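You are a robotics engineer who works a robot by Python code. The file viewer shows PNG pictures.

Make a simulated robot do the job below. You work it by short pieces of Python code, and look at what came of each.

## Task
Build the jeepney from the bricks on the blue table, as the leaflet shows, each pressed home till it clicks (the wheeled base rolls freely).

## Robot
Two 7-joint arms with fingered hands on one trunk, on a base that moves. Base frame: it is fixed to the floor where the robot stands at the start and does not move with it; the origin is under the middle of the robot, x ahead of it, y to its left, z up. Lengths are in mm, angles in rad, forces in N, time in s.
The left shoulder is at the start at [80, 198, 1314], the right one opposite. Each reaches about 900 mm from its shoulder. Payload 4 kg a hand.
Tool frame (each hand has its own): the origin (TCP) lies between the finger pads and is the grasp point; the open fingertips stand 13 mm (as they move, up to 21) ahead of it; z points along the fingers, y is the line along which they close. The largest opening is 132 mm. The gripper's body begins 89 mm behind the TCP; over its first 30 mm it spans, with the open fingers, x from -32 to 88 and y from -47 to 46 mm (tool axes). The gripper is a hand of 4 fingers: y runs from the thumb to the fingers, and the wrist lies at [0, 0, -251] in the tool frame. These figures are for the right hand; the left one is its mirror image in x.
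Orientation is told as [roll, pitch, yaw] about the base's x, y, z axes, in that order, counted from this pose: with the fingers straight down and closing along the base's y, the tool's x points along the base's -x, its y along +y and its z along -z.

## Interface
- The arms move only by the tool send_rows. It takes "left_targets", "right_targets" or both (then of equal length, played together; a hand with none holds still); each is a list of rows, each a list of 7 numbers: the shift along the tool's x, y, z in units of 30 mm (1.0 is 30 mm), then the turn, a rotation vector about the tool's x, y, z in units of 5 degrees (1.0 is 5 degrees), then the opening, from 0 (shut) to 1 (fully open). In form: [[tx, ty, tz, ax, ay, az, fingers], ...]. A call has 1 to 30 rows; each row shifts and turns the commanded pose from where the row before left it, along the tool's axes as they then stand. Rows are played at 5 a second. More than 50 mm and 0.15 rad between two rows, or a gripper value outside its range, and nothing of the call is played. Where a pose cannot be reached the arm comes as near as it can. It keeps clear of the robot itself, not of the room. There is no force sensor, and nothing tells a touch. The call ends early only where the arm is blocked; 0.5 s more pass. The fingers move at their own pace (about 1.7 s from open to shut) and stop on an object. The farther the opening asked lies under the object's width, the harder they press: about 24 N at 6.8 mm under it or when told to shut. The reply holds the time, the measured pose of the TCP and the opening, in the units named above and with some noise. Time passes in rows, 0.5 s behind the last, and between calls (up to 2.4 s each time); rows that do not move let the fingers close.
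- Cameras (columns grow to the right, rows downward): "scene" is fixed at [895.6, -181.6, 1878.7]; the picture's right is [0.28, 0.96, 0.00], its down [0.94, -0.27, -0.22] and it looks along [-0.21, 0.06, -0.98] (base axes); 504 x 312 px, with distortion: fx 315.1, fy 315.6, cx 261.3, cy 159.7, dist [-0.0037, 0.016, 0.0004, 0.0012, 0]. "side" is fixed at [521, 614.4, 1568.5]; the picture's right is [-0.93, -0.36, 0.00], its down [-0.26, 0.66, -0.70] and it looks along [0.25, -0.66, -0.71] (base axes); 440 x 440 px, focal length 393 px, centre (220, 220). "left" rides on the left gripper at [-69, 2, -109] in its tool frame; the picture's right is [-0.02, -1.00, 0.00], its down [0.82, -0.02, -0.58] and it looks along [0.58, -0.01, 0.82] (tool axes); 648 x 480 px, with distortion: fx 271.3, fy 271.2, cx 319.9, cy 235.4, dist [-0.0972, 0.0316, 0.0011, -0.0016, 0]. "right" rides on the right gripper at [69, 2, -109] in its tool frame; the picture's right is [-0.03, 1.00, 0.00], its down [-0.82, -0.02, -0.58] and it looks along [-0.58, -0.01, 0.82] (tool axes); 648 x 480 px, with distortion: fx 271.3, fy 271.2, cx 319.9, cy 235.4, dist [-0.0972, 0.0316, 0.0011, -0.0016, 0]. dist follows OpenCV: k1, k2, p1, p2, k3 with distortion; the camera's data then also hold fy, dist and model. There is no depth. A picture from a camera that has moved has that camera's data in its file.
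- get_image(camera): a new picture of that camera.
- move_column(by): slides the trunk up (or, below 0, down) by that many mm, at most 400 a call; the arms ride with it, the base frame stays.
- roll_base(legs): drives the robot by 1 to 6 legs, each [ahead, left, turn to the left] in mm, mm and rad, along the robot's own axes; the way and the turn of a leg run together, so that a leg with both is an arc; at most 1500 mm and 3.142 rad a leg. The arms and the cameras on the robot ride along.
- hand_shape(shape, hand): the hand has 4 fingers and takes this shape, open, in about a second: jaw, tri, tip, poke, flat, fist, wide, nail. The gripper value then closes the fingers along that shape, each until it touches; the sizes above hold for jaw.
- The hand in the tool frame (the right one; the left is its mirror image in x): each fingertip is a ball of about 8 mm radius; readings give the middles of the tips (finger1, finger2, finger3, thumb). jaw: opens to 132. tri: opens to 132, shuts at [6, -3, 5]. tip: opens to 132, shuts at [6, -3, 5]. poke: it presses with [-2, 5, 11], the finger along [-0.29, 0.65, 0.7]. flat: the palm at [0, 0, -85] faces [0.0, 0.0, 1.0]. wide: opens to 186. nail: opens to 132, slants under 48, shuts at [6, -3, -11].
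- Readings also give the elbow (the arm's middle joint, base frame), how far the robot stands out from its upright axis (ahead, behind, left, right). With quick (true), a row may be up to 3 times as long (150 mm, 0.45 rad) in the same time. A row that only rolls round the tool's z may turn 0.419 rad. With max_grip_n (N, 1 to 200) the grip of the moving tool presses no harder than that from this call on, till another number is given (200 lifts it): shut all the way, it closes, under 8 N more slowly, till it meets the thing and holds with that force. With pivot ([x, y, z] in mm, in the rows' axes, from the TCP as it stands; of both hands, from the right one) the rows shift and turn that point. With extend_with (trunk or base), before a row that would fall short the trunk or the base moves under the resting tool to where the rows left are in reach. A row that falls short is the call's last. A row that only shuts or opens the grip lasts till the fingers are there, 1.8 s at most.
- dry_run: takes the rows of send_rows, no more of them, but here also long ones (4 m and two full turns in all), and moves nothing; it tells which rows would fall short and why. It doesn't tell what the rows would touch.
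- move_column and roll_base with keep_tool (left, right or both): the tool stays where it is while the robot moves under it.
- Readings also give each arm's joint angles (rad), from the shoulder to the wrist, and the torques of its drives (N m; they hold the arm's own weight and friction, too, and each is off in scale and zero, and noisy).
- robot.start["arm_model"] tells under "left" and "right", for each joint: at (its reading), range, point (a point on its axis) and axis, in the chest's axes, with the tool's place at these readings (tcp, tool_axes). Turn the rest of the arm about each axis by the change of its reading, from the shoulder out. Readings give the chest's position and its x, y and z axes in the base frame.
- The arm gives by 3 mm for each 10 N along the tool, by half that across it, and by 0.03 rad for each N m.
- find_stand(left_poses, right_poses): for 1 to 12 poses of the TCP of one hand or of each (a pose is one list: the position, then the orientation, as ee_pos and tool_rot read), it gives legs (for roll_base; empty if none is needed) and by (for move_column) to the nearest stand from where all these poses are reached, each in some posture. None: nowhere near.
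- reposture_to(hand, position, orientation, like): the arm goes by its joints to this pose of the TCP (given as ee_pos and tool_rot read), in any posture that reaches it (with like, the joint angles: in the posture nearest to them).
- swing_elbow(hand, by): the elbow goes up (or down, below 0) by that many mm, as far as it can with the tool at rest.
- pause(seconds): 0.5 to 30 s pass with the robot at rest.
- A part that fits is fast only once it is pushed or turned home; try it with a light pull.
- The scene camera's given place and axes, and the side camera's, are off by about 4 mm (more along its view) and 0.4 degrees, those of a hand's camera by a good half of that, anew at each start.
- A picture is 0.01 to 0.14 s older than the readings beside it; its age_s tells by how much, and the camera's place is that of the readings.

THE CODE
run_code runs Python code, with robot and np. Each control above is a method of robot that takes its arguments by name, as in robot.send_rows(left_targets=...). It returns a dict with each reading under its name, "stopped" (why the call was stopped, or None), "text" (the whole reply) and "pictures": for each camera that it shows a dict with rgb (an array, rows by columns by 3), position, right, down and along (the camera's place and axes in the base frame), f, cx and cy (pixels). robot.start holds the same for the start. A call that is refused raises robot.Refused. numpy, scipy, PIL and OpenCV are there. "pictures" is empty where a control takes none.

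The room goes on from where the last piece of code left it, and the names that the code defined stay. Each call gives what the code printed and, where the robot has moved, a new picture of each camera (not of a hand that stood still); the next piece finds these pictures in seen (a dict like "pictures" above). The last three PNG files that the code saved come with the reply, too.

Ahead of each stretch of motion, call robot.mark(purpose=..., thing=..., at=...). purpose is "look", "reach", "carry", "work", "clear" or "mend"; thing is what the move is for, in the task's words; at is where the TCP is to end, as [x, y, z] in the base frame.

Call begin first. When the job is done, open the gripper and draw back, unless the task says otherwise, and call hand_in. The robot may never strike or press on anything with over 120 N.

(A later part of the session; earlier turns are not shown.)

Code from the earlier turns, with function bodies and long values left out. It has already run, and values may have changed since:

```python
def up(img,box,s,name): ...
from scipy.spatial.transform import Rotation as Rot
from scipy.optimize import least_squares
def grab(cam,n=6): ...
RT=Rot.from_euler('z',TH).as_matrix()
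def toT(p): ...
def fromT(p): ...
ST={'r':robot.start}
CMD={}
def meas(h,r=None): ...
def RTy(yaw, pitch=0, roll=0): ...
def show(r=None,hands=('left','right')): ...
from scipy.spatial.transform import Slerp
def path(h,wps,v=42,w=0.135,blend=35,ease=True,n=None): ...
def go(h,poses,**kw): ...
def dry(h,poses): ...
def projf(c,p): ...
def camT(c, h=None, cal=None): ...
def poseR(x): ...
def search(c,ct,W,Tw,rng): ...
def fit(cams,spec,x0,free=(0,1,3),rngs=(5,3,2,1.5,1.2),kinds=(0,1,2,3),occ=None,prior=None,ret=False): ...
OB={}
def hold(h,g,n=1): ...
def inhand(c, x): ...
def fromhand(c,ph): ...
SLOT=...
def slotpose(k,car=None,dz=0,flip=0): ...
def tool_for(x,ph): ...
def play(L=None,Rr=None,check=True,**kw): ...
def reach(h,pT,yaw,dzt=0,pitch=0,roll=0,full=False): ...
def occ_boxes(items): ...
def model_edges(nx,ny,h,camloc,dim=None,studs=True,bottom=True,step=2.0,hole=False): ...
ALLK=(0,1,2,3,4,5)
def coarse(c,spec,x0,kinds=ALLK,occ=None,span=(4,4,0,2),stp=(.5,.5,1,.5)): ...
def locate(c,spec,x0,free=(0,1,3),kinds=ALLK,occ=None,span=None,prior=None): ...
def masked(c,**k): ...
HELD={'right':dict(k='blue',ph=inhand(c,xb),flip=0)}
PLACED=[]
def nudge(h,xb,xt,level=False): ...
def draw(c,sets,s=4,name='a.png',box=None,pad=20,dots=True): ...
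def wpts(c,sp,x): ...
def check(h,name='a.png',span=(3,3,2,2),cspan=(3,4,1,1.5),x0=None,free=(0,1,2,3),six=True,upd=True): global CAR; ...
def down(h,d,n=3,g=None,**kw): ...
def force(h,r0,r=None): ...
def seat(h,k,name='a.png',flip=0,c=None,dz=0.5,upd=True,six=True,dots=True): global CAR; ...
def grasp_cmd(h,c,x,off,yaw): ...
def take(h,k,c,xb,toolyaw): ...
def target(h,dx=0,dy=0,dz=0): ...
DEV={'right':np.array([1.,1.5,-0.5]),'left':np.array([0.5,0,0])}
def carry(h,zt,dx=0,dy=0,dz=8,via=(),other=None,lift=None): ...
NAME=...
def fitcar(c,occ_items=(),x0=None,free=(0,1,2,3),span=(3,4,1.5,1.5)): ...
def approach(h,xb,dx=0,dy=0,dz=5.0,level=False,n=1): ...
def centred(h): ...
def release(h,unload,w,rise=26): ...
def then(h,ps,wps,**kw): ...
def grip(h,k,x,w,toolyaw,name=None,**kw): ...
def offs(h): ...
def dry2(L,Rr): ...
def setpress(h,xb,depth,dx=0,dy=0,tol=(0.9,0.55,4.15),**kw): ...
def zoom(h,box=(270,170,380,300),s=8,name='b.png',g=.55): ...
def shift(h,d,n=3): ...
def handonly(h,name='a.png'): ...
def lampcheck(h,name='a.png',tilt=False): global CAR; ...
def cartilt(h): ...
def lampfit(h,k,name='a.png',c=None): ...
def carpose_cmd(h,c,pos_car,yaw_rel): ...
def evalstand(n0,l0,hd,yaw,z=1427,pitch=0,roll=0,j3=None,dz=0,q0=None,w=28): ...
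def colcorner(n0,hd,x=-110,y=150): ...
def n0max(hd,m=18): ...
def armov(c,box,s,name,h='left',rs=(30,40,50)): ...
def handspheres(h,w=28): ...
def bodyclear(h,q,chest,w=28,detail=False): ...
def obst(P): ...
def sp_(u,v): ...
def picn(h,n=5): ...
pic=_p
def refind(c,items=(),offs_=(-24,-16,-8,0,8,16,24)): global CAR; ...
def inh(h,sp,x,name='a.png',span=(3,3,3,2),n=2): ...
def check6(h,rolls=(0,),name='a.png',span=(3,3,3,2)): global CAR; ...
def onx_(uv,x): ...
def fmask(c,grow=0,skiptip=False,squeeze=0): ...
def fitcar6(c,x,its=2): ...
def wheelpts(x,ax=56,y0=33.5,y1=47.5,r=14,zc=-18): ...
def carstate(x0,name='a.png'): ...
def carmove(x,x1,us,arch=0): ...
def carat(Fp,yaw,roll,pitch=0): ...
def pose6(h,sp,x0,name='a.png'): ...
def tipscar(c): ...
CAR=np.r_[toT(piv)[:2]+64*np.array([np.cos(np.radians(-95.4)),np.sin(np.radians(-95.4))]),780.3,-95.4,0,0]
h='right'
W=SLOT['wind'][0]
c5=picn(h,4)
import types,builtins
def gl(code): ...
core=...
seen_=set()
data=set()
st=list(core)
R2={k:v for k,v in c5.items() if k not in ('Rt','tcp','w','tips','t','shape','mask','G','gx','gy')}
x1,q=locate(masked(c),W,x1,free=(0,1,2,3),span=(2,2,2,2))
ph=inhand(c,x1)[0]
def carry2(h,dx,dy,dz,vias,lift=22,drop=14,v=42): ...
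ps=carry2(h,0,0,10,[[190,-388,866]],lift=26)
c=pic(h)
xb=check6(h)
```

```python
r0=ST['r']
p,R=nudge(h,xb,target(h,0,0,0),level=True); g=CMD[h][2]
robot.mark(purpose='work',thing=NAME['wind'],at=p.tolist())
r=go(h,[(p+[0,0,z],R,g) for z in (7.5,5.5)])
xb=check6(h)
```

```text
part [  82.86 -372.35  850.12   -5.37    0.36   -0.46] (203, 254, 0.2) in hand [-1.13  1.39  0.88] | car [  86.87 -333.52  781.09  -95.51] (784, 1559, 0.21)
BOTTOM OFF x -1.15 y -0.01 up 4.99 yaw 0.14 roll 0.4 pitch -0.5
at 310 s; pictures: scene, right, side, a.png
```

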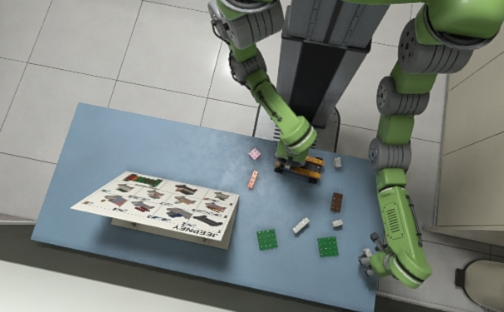

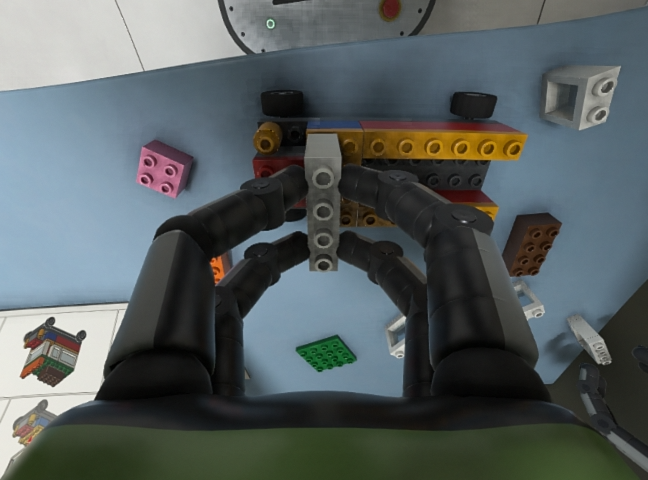

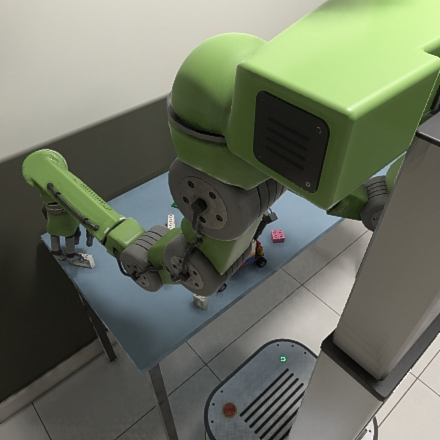

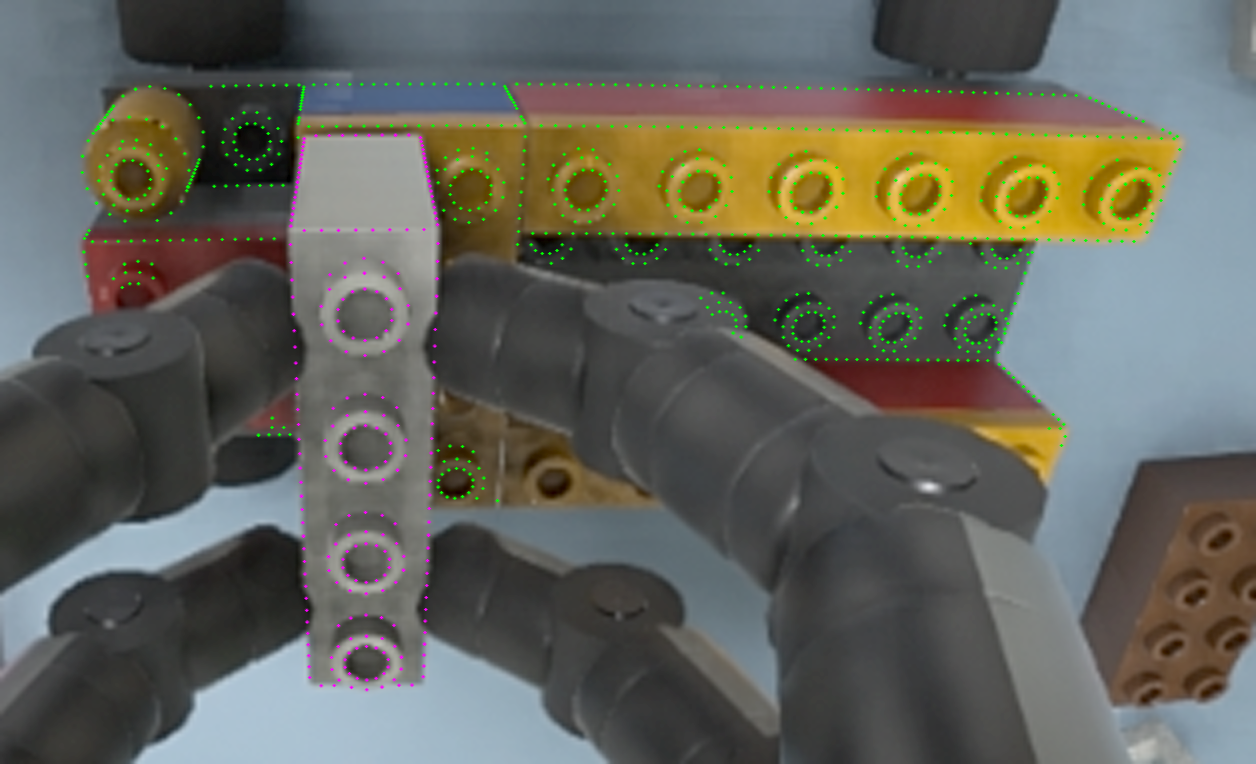

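```python
def boff(h):
    H=HELD[h]; xb=H['xb']; hh=SLOT[H['k']][0][2]; xt=slotpose(H['k'],flip=H['flip'])
    return poseR(CAR).T@(xb[:3]-poseR(xb)[:,2]*hh-xt[:3]+[0,0,hh])
def setb(h,dx=0,dy=0,end=0.5):
    o=boff(h); p,R,g=CMD[h]; q=p+RT@poseR(CAR)@[dx-o[0],dy-o[1],-o[2]]
    robot.mark(purpose='work',thing=NAME[HELD[h]['k']],at=q.tolist())
    return go(h,[(q+[0,0,z],R,g) for z in (max(o[2]-.3,4.7),4.6,2.5,end)])
def pressb(h,depth,r0,tol=(.8,.6,4.1)):
    o=boff(h)
    if abs(o[0])<tol[0] and abs(o[1])<tol[1] and o[2]<tol[2]:
        r=down(h,depth,n=int(np.ceil(depth/4))); print('F',force(h,r0),r[h+'_fingertips']); xb=check6(h,span=(3,3,4,2)); centred(h); return xb
    print('NOT CENTRED'); return HELD[h]['xb']
r0=ST['r']; r=setb(h); print('F',force(h,r0)); xb=check6(h); xb=pressb(h,12,r0)
```

```text
F 7.6
part [  82.29 -372.52  848.54   -5.43    2.56    0.01] (212, 254, 0.2) in hand [-1.1   0.98  0.07] | car [  86.63 -329.72  780.37  -95.53] (775, 1539, 0.21)
BOTTOM OFF x 1.33 y -0.27 up 4.19 yaw 0.10 roll 2.6 pitch 0.0
NOT CENTRED
at 311 s; pictures: scene, side, a.png
```

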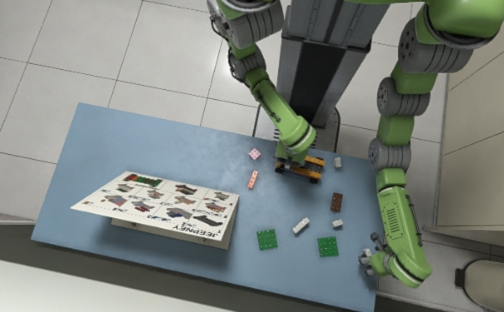

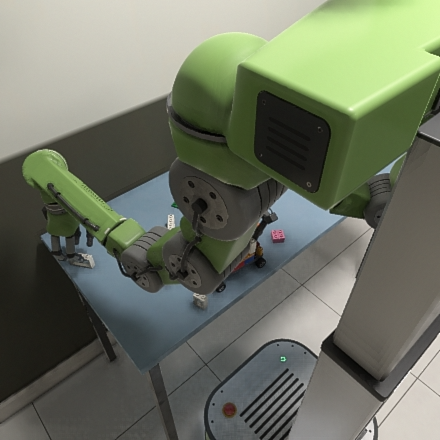

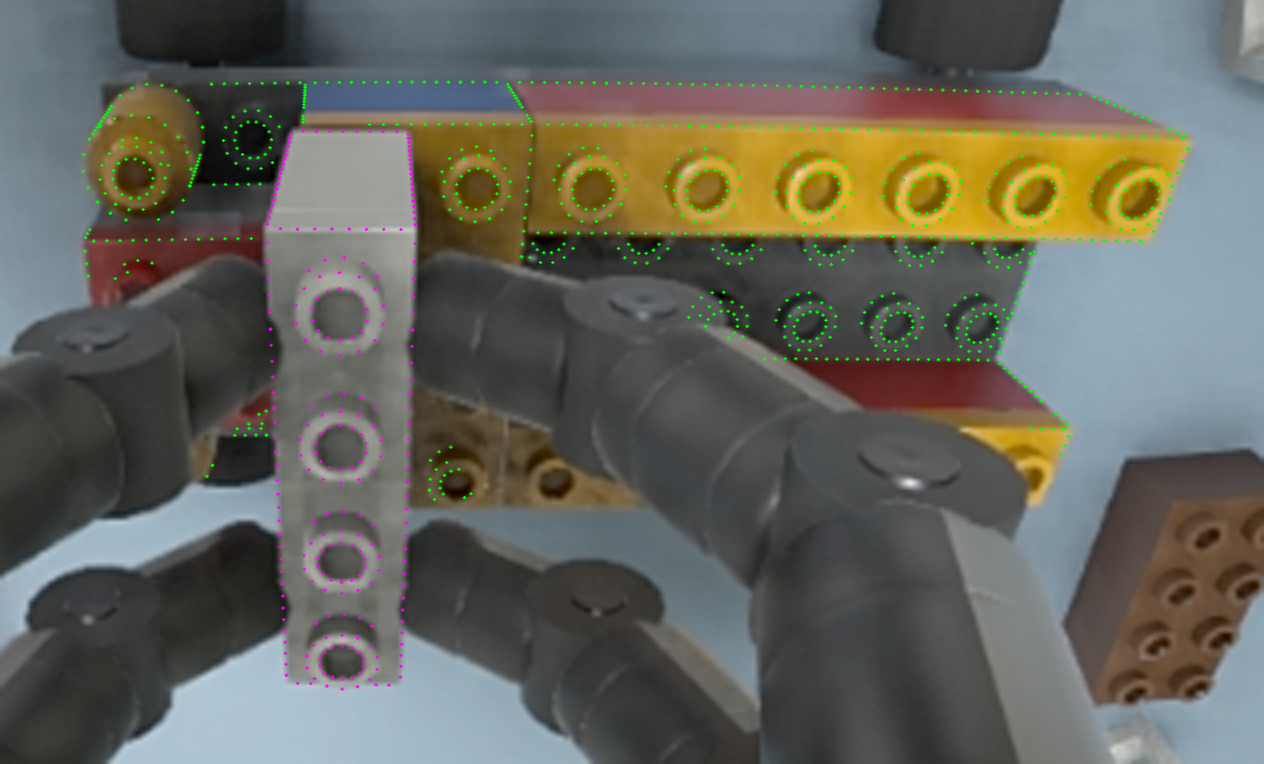

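```python
p,R,g=CMD[h]; ex=RT@poseR(CAR)[:,0]
r=go(h,[(p+[0,0,2.5],R,g),(p+[0,0,5],R,g),(p+[0,0,5.3]-ex*1.2,R,g),(p+[0,0,5.3]-ex*1.2,R,g)]); print('F',force(h,r0))
xb=check6(h,rolls=(0,-2.5)); xb=check6(h)
```

```text
F -0.8
part [  81.47 -372.46  850.13   -5.01    1.89   -0.26] (207, 254, 0.2) in hand [-1.17  0.98  0.59] | car [  86.22 -331.    780.76  -95.51] (791, 1559, 0.22)
BOTTOM OFF x 0.52 y -0.60 up 5.35 yaw 0.49 roll 1.9 pitch -0.3
part [  81.47 -372.46  850.12   -5.03    1.88   -0.27] (207, 254, 0.2) in hand [-1.17  0.98  0.6 ] | car [  86.22 -331.    780.78  -95.51] (791, 1559, 0.21)
BOTTOM OFF x 0.54 y -0.59 up 5.32 yaw 0.48 roll 1.9 pitch -0.3
at 312 s; pictures: scene, side, a.png
```

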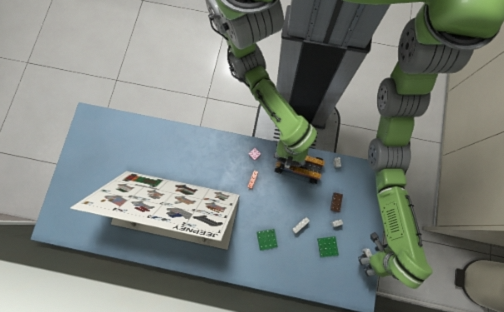

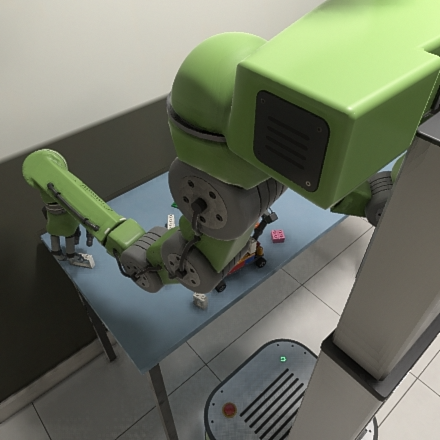

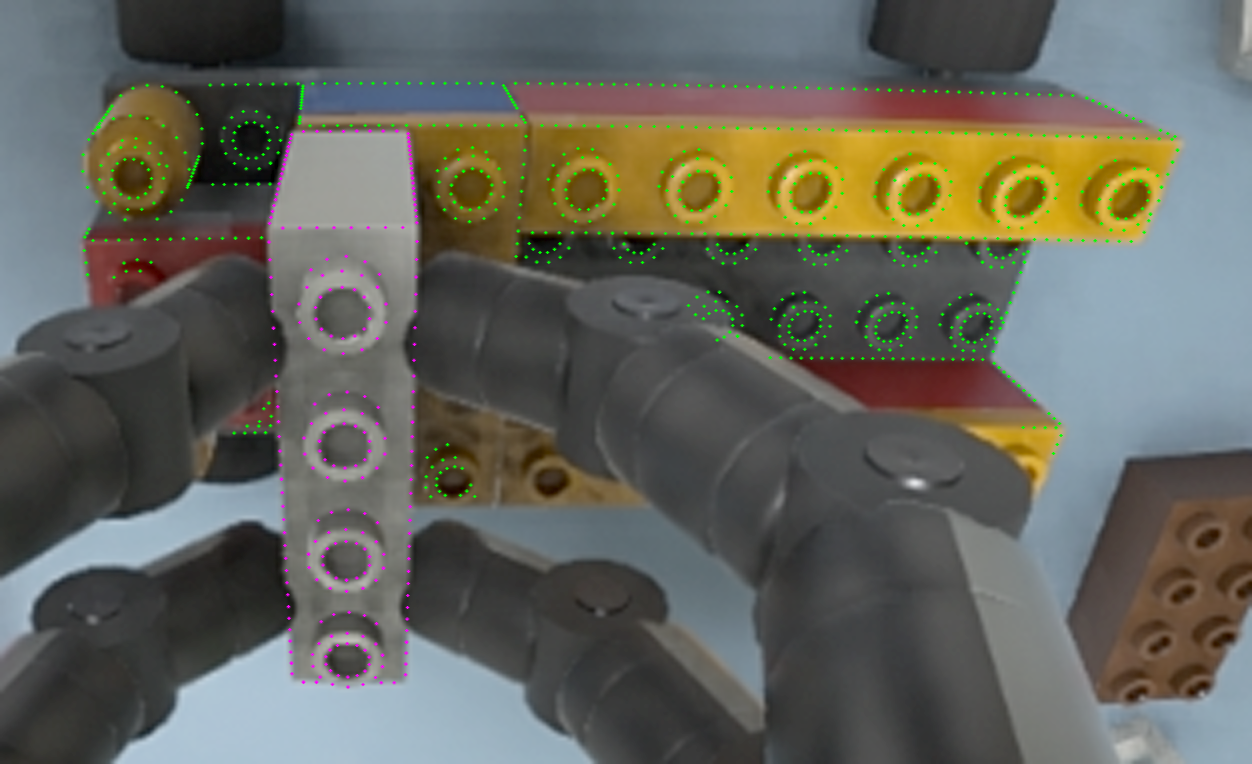

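```python
def alignb(h,dz,dx=0,dy=0,gain=1.0,n=3):
    H=HELD[h]; xb=H['xb']; hh=SLOT[H['k']][0][2]; xt=target(h,dx,dy,dz); p,R,g=CMD[h]
    dR=Rot.from_rotvec(Rot.from_matrix(poseR(xt)@poseR(xb).T).as_rotvec()*gain).as_matrix()
    b0=xb[:3]-poseR(xb)[:,2]*hh; b1=xt[:3]-poseR(xt)[:,2]*hh; pm=H['c']['tcp']
    d=b1+dR@(pm-b0)-pm
    ps=path(h,[(p+RT@d,RT@dR@RT.T@R,None)],n=max(1,n-1),ease=False); ps+=[ps[-1]]*(n-len(ps))
    return go(h,ps)
r=alignb(h,5.2,gain=.8); xb=check6(h); show(hands=[h])
```

```text
part [  81.23 -370.4   850.55   -5.56    0.24    0.36] (206, 254, 0.2) in hand [-0.96  0.99  0.27] | car [  85.2  -330.83  780.27  -95.48] (812, 1593, 0.21)
BOTTOM OFF x -0.32 y -0.41 up 6.25 yaw -0.07 roll 0.2 pitch 0.4
t 313.0 stopped None
right T [  81.9 -371.8  851. ] rpyT [-1.09  0.   -4.93] w 13.3 dev [-0.5 -0.3 -0.1] [-0.1  -0.09 -0.05] q [-0.705, -0.806, 1.094, 1.707, 1.993, 2.681, 1.236]
at 313 s; pictures: scene, side, a.png
```

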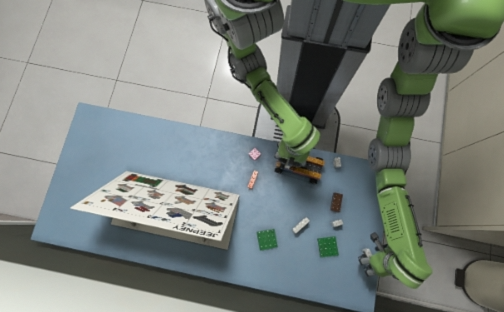

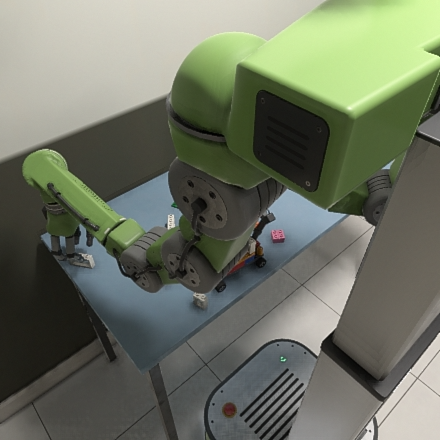

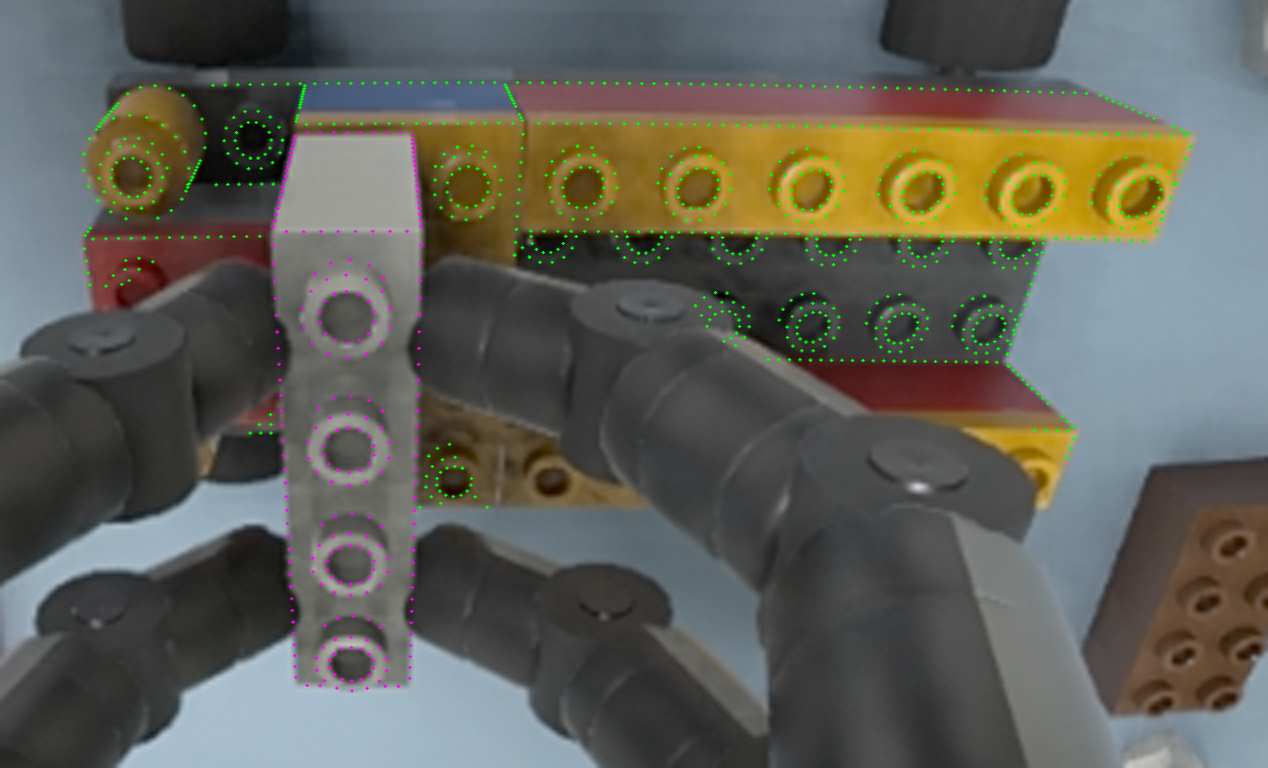

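```python
r0=ST['r']; r=shift(h,[0.1,0.3,-5.2]); print('F',force(h,r0)); xb=check6(h); xb=pressb(h,12,r0)
```

```text
F 3.8
part [  81.81 -369.98  849.41   -5.54    0.58    0.47] (204, 254, 0.19) in hand [-0.86  0.98 -0.13] | car [  85.74 -329.8   781.72  -95.51] (780, 1556, 0.23)
BOTTOM OFF x -0.00 y -0.39 up 3.68 yaw -0.03 roll 0.6 pitch 0.5
F -0.4 [[18.0, 5.7, 1.9], [-18.7, 7.2, 1.9], [-17.6, -6.1, 2.2], [18.0, -6.8, 2.8]]
part [  83.56 -371.4   837.4    -6.11   -0.77    1.42] (46, 254, 0.1) in hand [-3.14 -0.25 -2.85] | car [  85.41 -332.38  780.83  -94.22] (653, 1556, 0.33)
BOTTOM OFF x -0.21 y -0.36 up -7.61 yaw -1.89 roll -0.8 pitch 1.4
up if centred -6.87
at 316 s; pictures: scene, right, side, a.png
```

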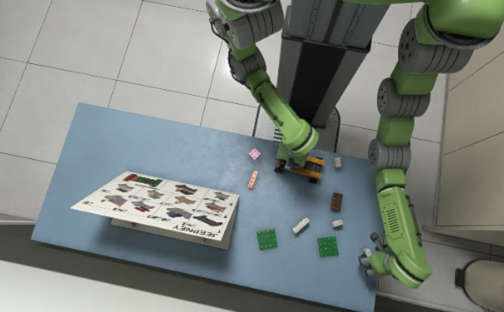

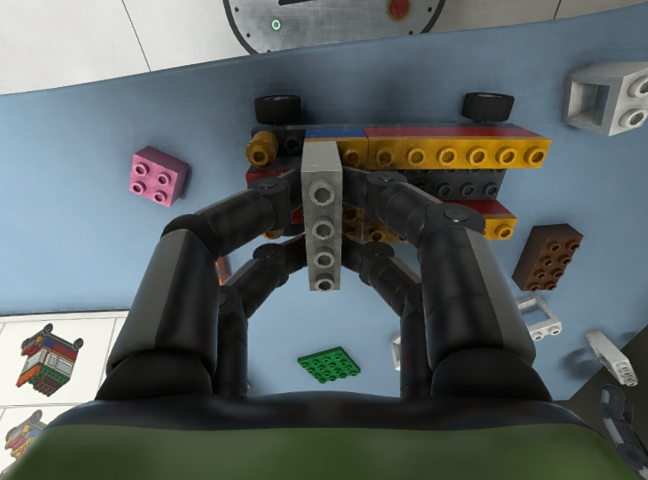

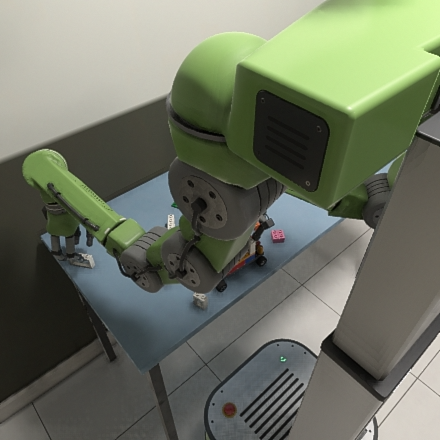

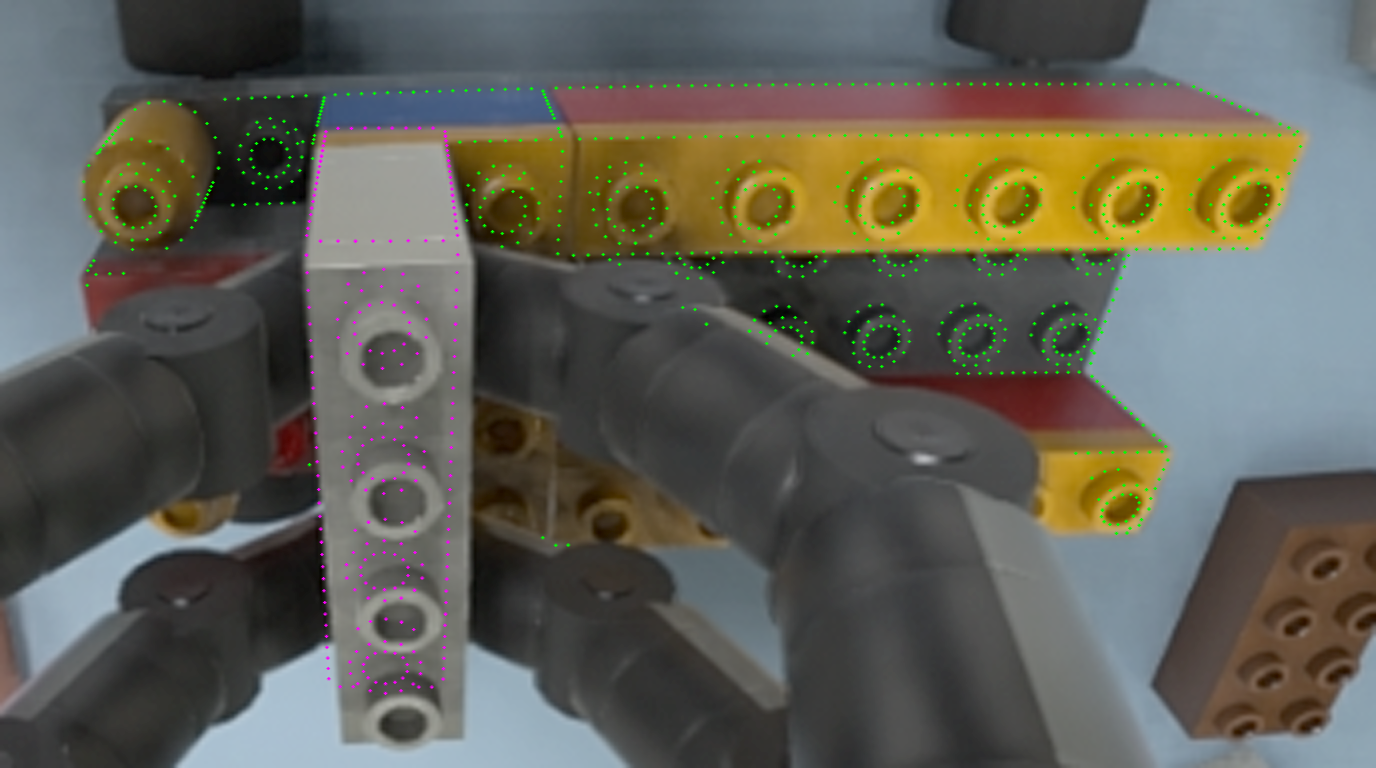

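```python
CAR=np.array([85.74,-329.8,781,-95.51,0,0]); c=picn(h,3)
refind(c,[(W,slotpose('wind',dz=2))],offs_=(-6,0,6))
cm=masked(c,skiptip=True); rr=[]
for dz in (0,2,4):
    x=coarse(cm,W,slotpose('wind',dz=dz),span=(2,2,2,2)); x,q=fit([cm],W,x,free=range(6),kinds=ALLK,rngs=(1.5,1.25,1,1)); rr.append((q[0]/q[1]/q[2],x,q))
_,xb,q=max(rr,key=lambda t:t[0]); HELD[h].update(xb=xb,c=c,ph=inhand(c,xb)); print(xb,q,boff(h),inhand(c,xb)[0]); centred(h); print(tipscar(c))
draw(cm,[wpts(c,W,xb)],s=7,pad=30)
```

```text
refind [(1.03, 6), (1.03, 0), (0.49, -6)] [  85.02 -331.33  781.72  -94.83]
[  81.22 -369.33  848.14   -4.87   -2.03    1.01] (221, 254, 0.21) [ 0.88 -1.5   1.62] [ -0.65   1.37 -13.62]
up if centred 0.45
[[35.1, -19.4, 50.0], [33.7, 17.3, 50.2], [47.0, 16.2, 49.8], [47.6, -19.4, 49.1]]
at 317 s; pictures: a.png
```

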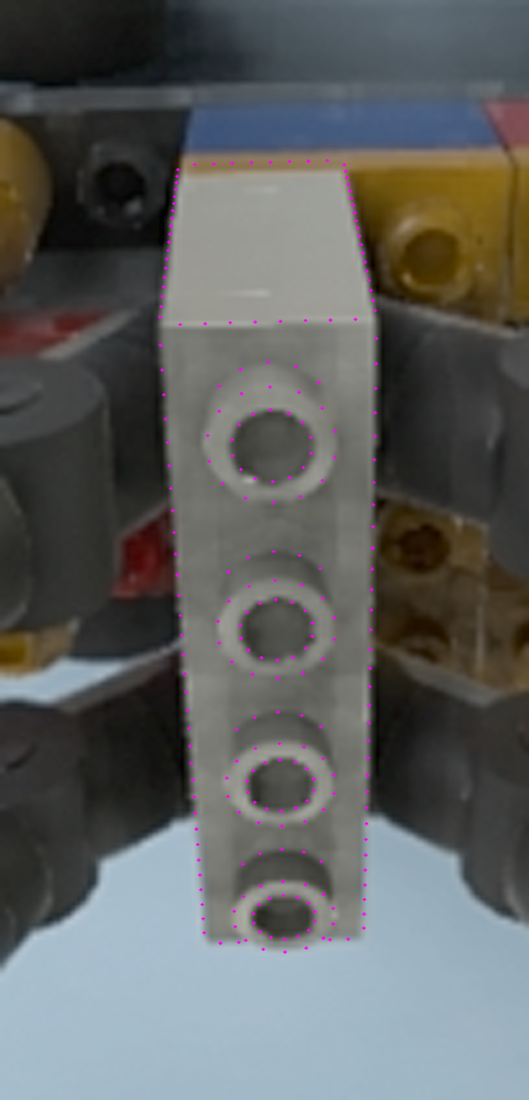

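```python
r=go(h,hold(h,36/132)); print(r['right_gripper_width'],r['right_fingertips'])
c=picn(h,3); refind(c,[(W,slotpose('wind',dz=1))],offs_=(-12,-6,0,6,12)); seat(h,'wind',c=c); print(tipscar(c))
up(c['rgb'],(280,115,400,190),11,'b.png')
```

```text
35.3 [[18.2, 26.0, 4.2], [-17.9, 25.5, 5.2], [-18.2, -26.0, 5.4], [18.5, -25.3, 5.9]]
refind [(1.14, 0), (1.13, 6), (0.91, -12), (0.79, 12)] [  85.15 -332.15  780.91  -94.83]
car [  85.17 -332.13  780.88  -94.84] (887, 1539, 0.24) | wind OFF car-x -0.41 car-y -0.22 up 0.64 yaw -0.10 tilt -0.71 0.36 (242, 254, 0.21) | up if centred 0.26 (204, 254, 0.54)
[[16.1, -18.3, 49.1], [16.6, 17.8, 48.2], [68.1, 18.1, 48.9], [67.4, -18.6, 48.4]]
at 319 s; pictures: scene, right, side, a.png, b.png
```

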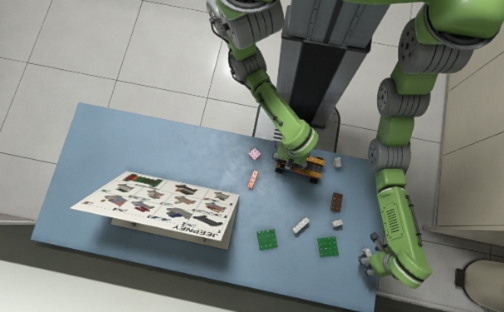

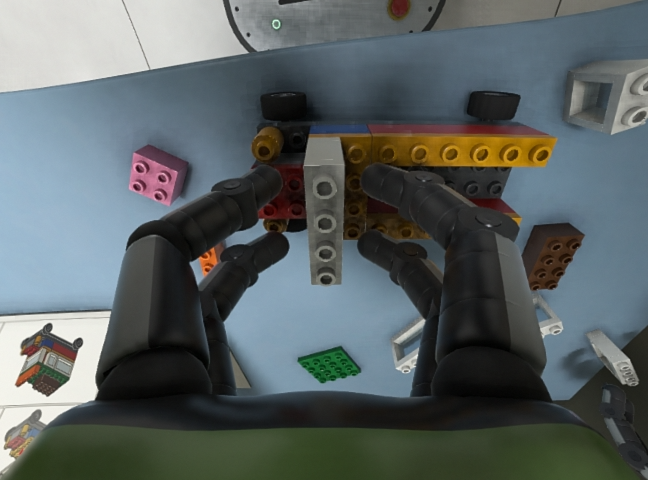

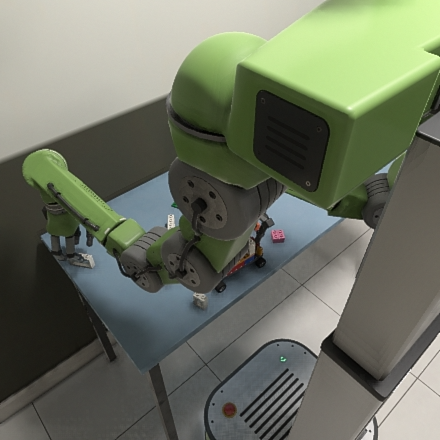

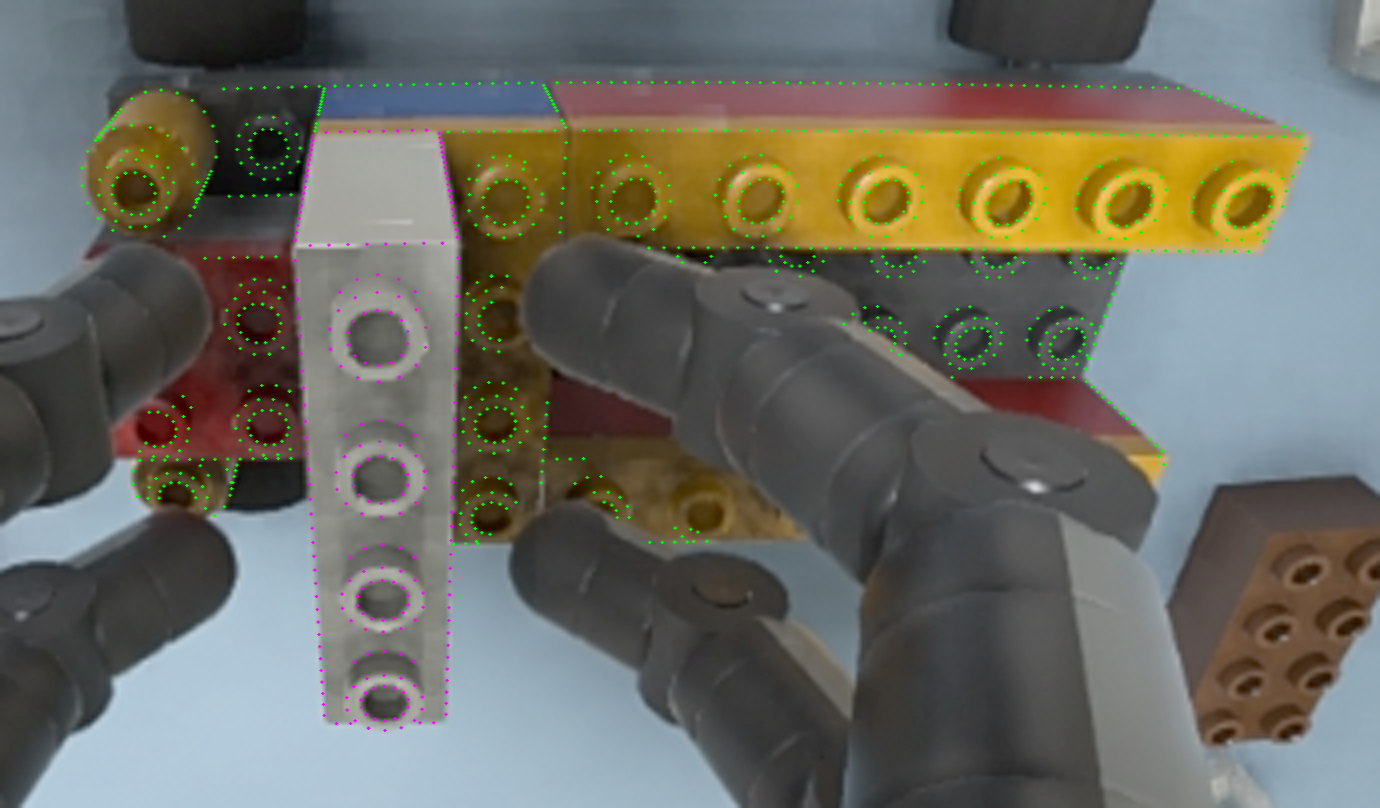

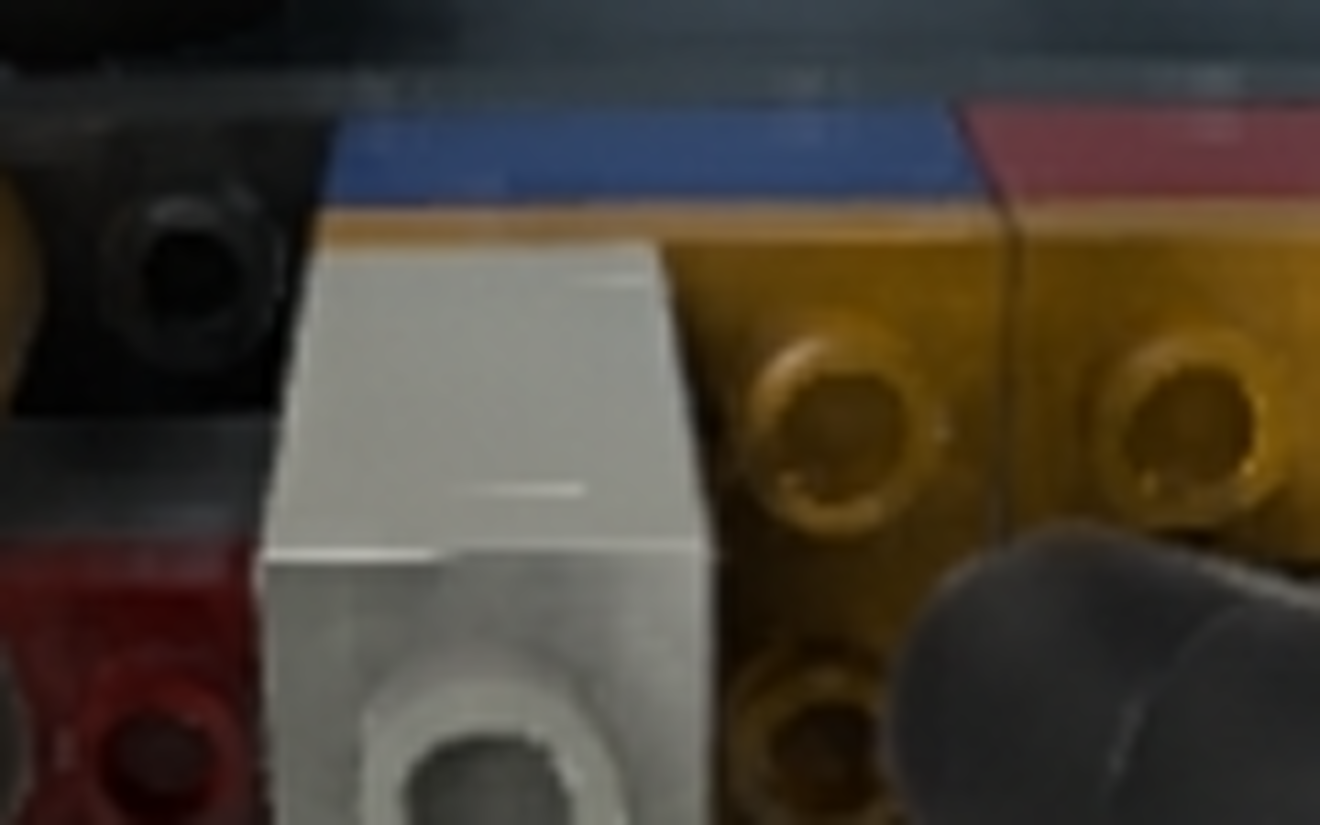

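```python
def toppress(h,c,k,pos,yaw_rel,over,rise_first=True,gap=4):
    """from beside the part: rise, shut over it, and press on its studs"""
    p,R,g=CMD[h]; zc=SLOT[k][3]+4.2+12.6
    p1,R1=carpose_cmd(h,c,[pos[0],pos[1],zc+gap],yaw_rel); dz=p1[2]-p[2]
    robot.mark(purpose='work',thing=NAME[k],at=(p1-[0,0,gap]).tolist())
    ps=[(p+[0,0,dz*.3],R,g),(p*.6+p1*.4+[0,0,dz*.3],R,g),(p1,R1,g*.6),(p1,R1,0)]
    return go(h,ps)
r=toppress(h,c,'wind',(40,0),90,0); r0=r
c=picn(h,2); refind(c,[(W,slotpose('wind',dz=0))],offs_=(-6,0,6)); tc=np.array(tipscar(c)); print(tc, tc.mean(0))
```

```text
refind [(1.29, -6), (1.29, 0), (0.58, 6)] [  85.91 -330.26  781.07  -95.01]
[[ 32.9 -18.4  80.2]
 [ 34.7  17.3  79.9]
 [ 45.4  16.7  80.1]
 [ 44.5 -19.   80.4]] [39.38 -0.85 80.15]
at 321 s; pictures: scene, right, side
```

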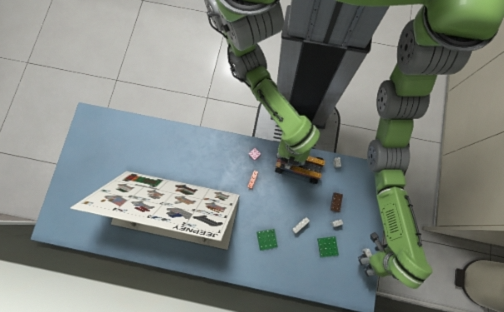

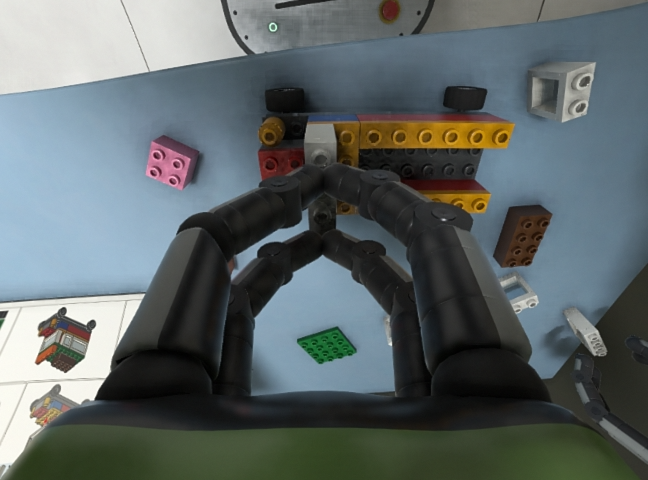

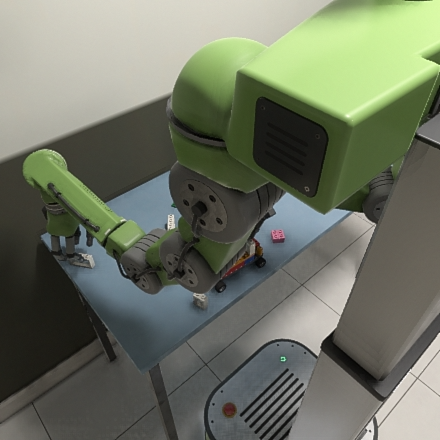

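```python
def pushdown(h,depth,d=(0,0),r0=None):
    r0=r0 or ST['r']; p,R,g=CMD[h]; q=p+RT@poseR(CAR)@[d[0],d[1],0]; n=int(np.ceil(depth/4.5))
    r=go(h,[(q-[0,0,depth*(i+1)/n],R,g) for i in range(n)]); print('F',force(h,r0),r[h+'_fingertips'],'dev z',round(meas(h)[0][2]-CMD[h][0][2],1)); return r
def liftoff(h,k,unload,w,extra=12):
    p,R,g=CMD[h]; robot.mark(purpose='clear',thing=NAME[k],at=(p+[0,0,unload+extra]).tolist())
    if k not in PLACED: PLACED.append(k)
    return go(h,[(p+[0,0,unload*.5],R,g),(p+[0,0,unload],R,g),(p+[0,0,unload+extra*.6],R,w*.4/132),(p+[0,0,unload+extra],R,w/132)])
r=pushdown(h,19,(0.5,0.7))
c=picn(h,2); refind(c,[(W,slotpose('wind',dz=0))],offs_=(-6,0,6)); print(tipscar(c))
r=liftoff(h,'wind',17,34,8)
c=picn(h,3); refind(c,offs_=(-12,-6,0,6,12)); seat(h,'wind',c=c)
```

```text
F 35.9 [[17.8, 6.8, 4.3], [-18.8, 3.8, 2.7], [-18.6, -5.8, 3.0], [18.3, -3.0, 4.6]] dev z 15.4
refind [(1.3, -6), (1.3, 0), (0.64, 6)] [  87.03 -328.05  780.8   -94.83]
[[33.7, -17.2, 75.9], [36.7, 19.3, 78.5], [46.3, 19.1, 78.1], [43.5, -17.7, 75.5]]
refind [(1.48, 0), (1.48, 6), (0.95, -12), (0.61, 12)] [  85.05 -330.75  781.34  -94.86]
car [  85.09 -330.73  781.25  -94.83] (1041, 1607, 0.2) | wind OFF car-x -0.20 car-y -0.83 up 1.86 yaw -0.08 tilt -0.22 1.47 (238, 256, 0.23) | up if centred 0.21 (240, 256, 0.26)
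at 324 s; pictures: scene, right, side, a.png
```

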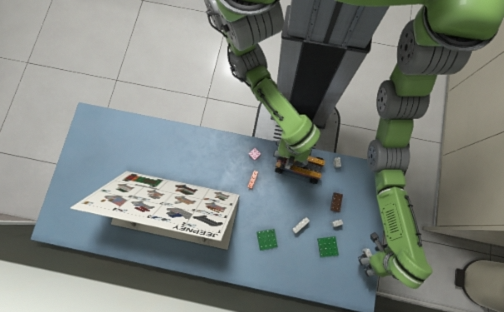

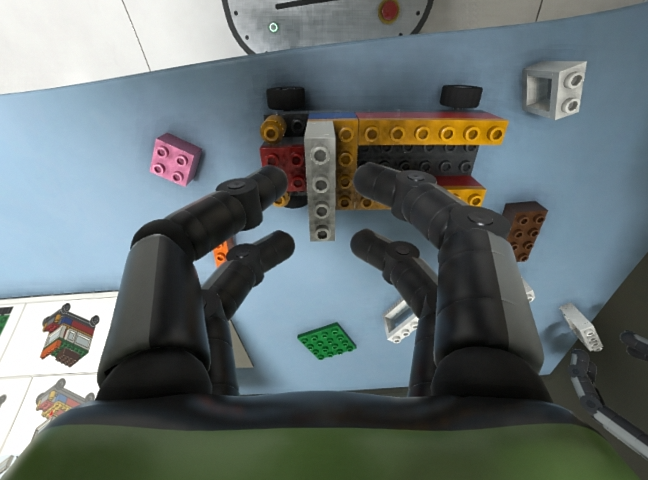

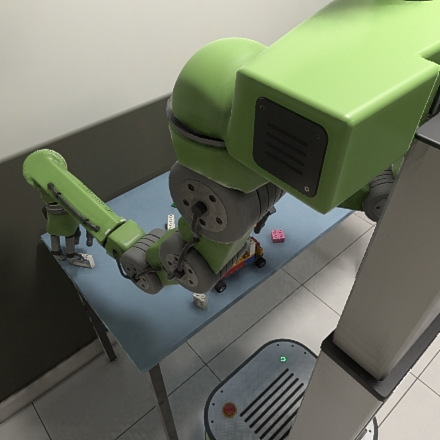

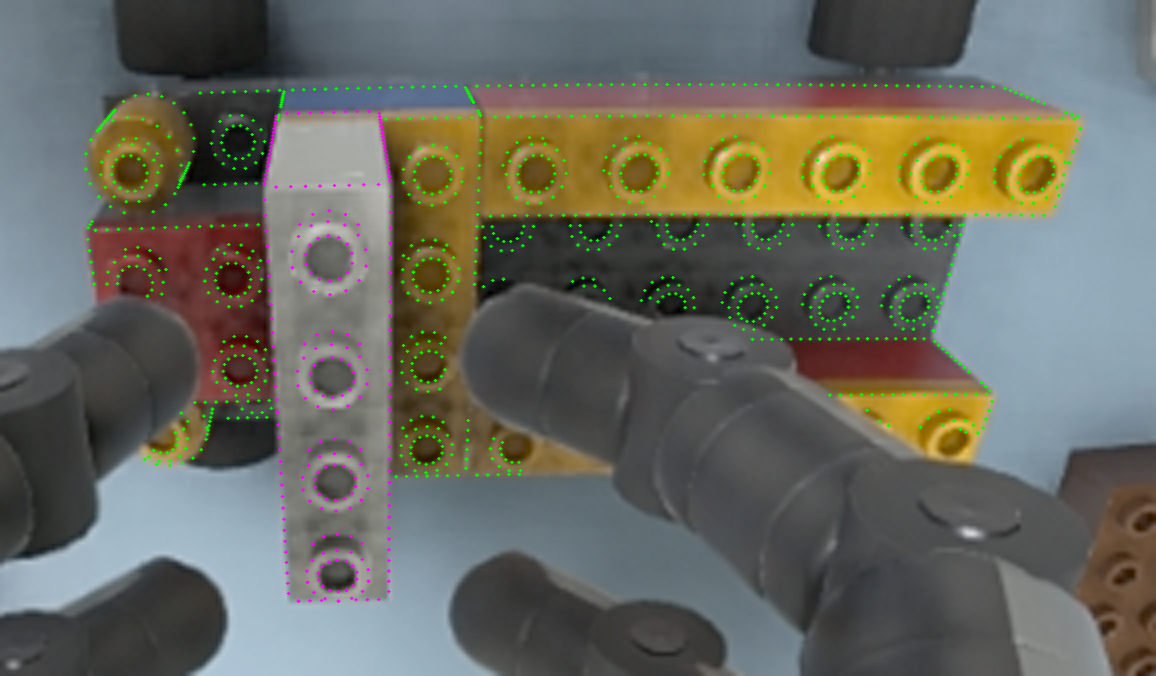

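```python
def seat2(h,k,c=None,name=None,kinds=(0,2,3,4,5),car=None,flip=0):
    c=c or picn(h,5); cB=masked(c,grow=1); sp=SLOT[k][0]; was=k in PLACED; hh=sp[2]
    if was: PLACED.remove(k)
    try:
        if car is None: car,qc,E=fitcar(cB,[(sp,slotpose(k,dz=1))],span=(1.5,1.5,1,1))
        else: qc=None
        others=[(SLOT[j][0],slotpose(j,car)) for j in PLACED if SLOT[j][3]>=SLOT[k][3]-1]; oc=occ_boxes(others) if others else None
        xt=slotpose(k,car,flip=flip); Rk=poseR(xt); b=xt[:3]-Rk[:,2]*hh; ct=camT(cB)
        def P(v):
            R=Rk@Rot.from_rotvec(np.radians([v[1],v[2],0])).as_matrix(); return R,b+Rk[:,2]*v[0]+R[:,2]*hh
        out=[]
        for free in ([0],[0,1,2]):
          best=None
          for z0 in (0,1.5,3):
            v=np.array([z0,0,0.])
            for rng in (2,1.5,1,1):
                R,o=P(v); Pm,Tm,Km=model_edges(*sp,R.T@(ct['position']-o)); m=np.isin(Km,kinds); Pm,Tm=Pm[m],Tm[m]
                Wd=Pm@R.T+o; q,n,w=search(cB,ct,Wd,Tm@R.T,rng)
                if oc is not None: w=w*~oc(ct,Wd)
                def f_(u):
                    y=v.copy(); y[free]=u; R,o=P(y); return w*((projf(ct,Pm@R.T+o)-q)*n).sum(1)
                s=least_squares(f_,v[free],loss='cauchy',f_scale=.3); v[free]=s.x
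            sc_=(w*np.exp(-(s.fun/np.maximum(w,.01))**2/.18)).sum()
            if best is None or sc_>best[0]: best=(sc_,v.copy(),int((w>.5).sum()),len(w),np.median(np.abs(s.fun[w>.5])))
          out.append(best)
        print(k,'up %.2f (res %.2f) | up %.2f roll %.2f pitch %.2f (%d/%d res %.2f)'%(out[0][1][0],out[0][4],*out[1][1],*out[1][2:]),'car',car[:4],qc)
        if name:
            R,o=P(out[1][1]); Pm,Tm,Km=model_edges(*sp,R.T@(ct['position']-o)); draw(cB,[Pm@R.T+o],s=8,pad=25,name=name)
    finally:
        if was: PLACED.append(k)
    return c
c=seat2(h,'wind',name='a.png'); seat2(h,'y16N',c); seat2(h,'redplate',c)
```

```text
wind up 0.20 (res 0.28) | up 0.22 roll -0.23 pitch 0.03 (235/248 res 0.25) car [  85.09 -330.73  781.25  -94.83] (1041, 1606, 0.2)
y16N up 0.06 (res 0.22) | up 0.02 roll -0.17 pitch 0.04 (293/318 res 0.20) car [  85.03 -330.75  781.37  -94.85] (978, 1550, 0.2)
redplate up -0.35 (res 0.22) | up -0.48 roll 0.07 pitch 0.88 (106/205 res 0.20) car [  85.07 -330.75  781.33  -94.83] (1166, 1669, 0.21)
at 324 s; pictures: a.png
```

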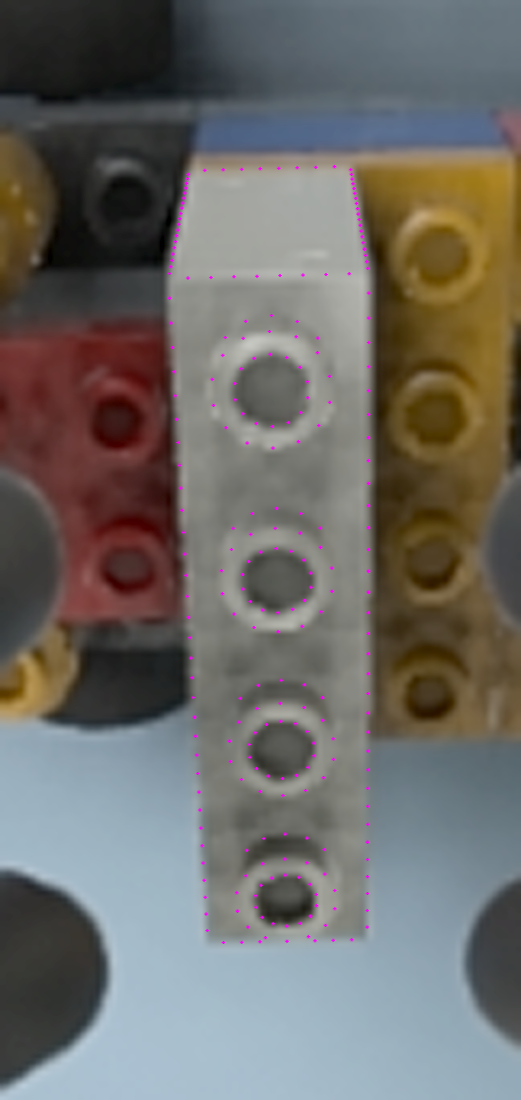

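```python
w2s=SLOT['wN'][0]; x=OB['w2'][1]
x1,q=locate(masked(c),w2s,x,free=(0,1,3),span=(4,4,0,3)); print(x1,q)
Rt=RT.T@RTy(x1[3]); pT=x1[:3]-Rt@[18,0,26]
ps=path(h,[(fromT([82,-300,868]),RTy(4),30/132),(fromT([pT[0]+1,pT[1]-12,842]),RTy(x1[3]),None),(fromT(pT),RTy(x1[3]),30/132)],blend=30)
print([toT(q[0]).round().tolist() for q in ps]); print(dry(h,ps))
robot.mark(purpose='reach',thing=NAME['wN'],at=ps[-1][0].tolist())
r=go(h,ps); show(hands=[h])
c=picn(h,2); cm=masked(c); x1,q=locate(cm,w2s,x1,free=(0,1,2,3),span=(4,4,2,3)); print(x1,q,inhand(c,x1)[0])
draw(cm,[wpts(c,w2s,x1)],s=6,pad=40)
```

```text
[  50.33 -198.51  787.2    15.66    0.      0.  ] (166, 190, 0.17)
[[83.0, -350.0, 870.0], [82.0, -314.0, 868.0], [79.0, -279.0, 862.0], [74.0, -245.0, 853.0], [70.0, -211.0, 842.0], [68.0, -198.0, 823.0], [68.0, -194.0, 813.0]]
every row is in reach
right fingertips at the last pose, as now bent (base frame): [[756.0, 163.0, 807.0], [791.0, 155.0, 808.0], [781.0, 110.0, 808.0], [746.0, 117.0, 808.0]]
t 326.4 stopped None
right T [  67.9 -195.   814.1] rpyT [ 0.06  0.29 15.36] w 29.2 dev [ 0.2 -1.4  0.9] [-0.02  0.29 -0.3 ] q [-1.073, -0.316, 0.997, 1.206, 2.224, 2.414, 1.47]
[  50.02 -198.69  788.33   15.25    0.      0.  ] (143, 160, 0.2) [17.63  1.32 26.35]
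at 326 s; pictures: scene, right, side, a.png
```

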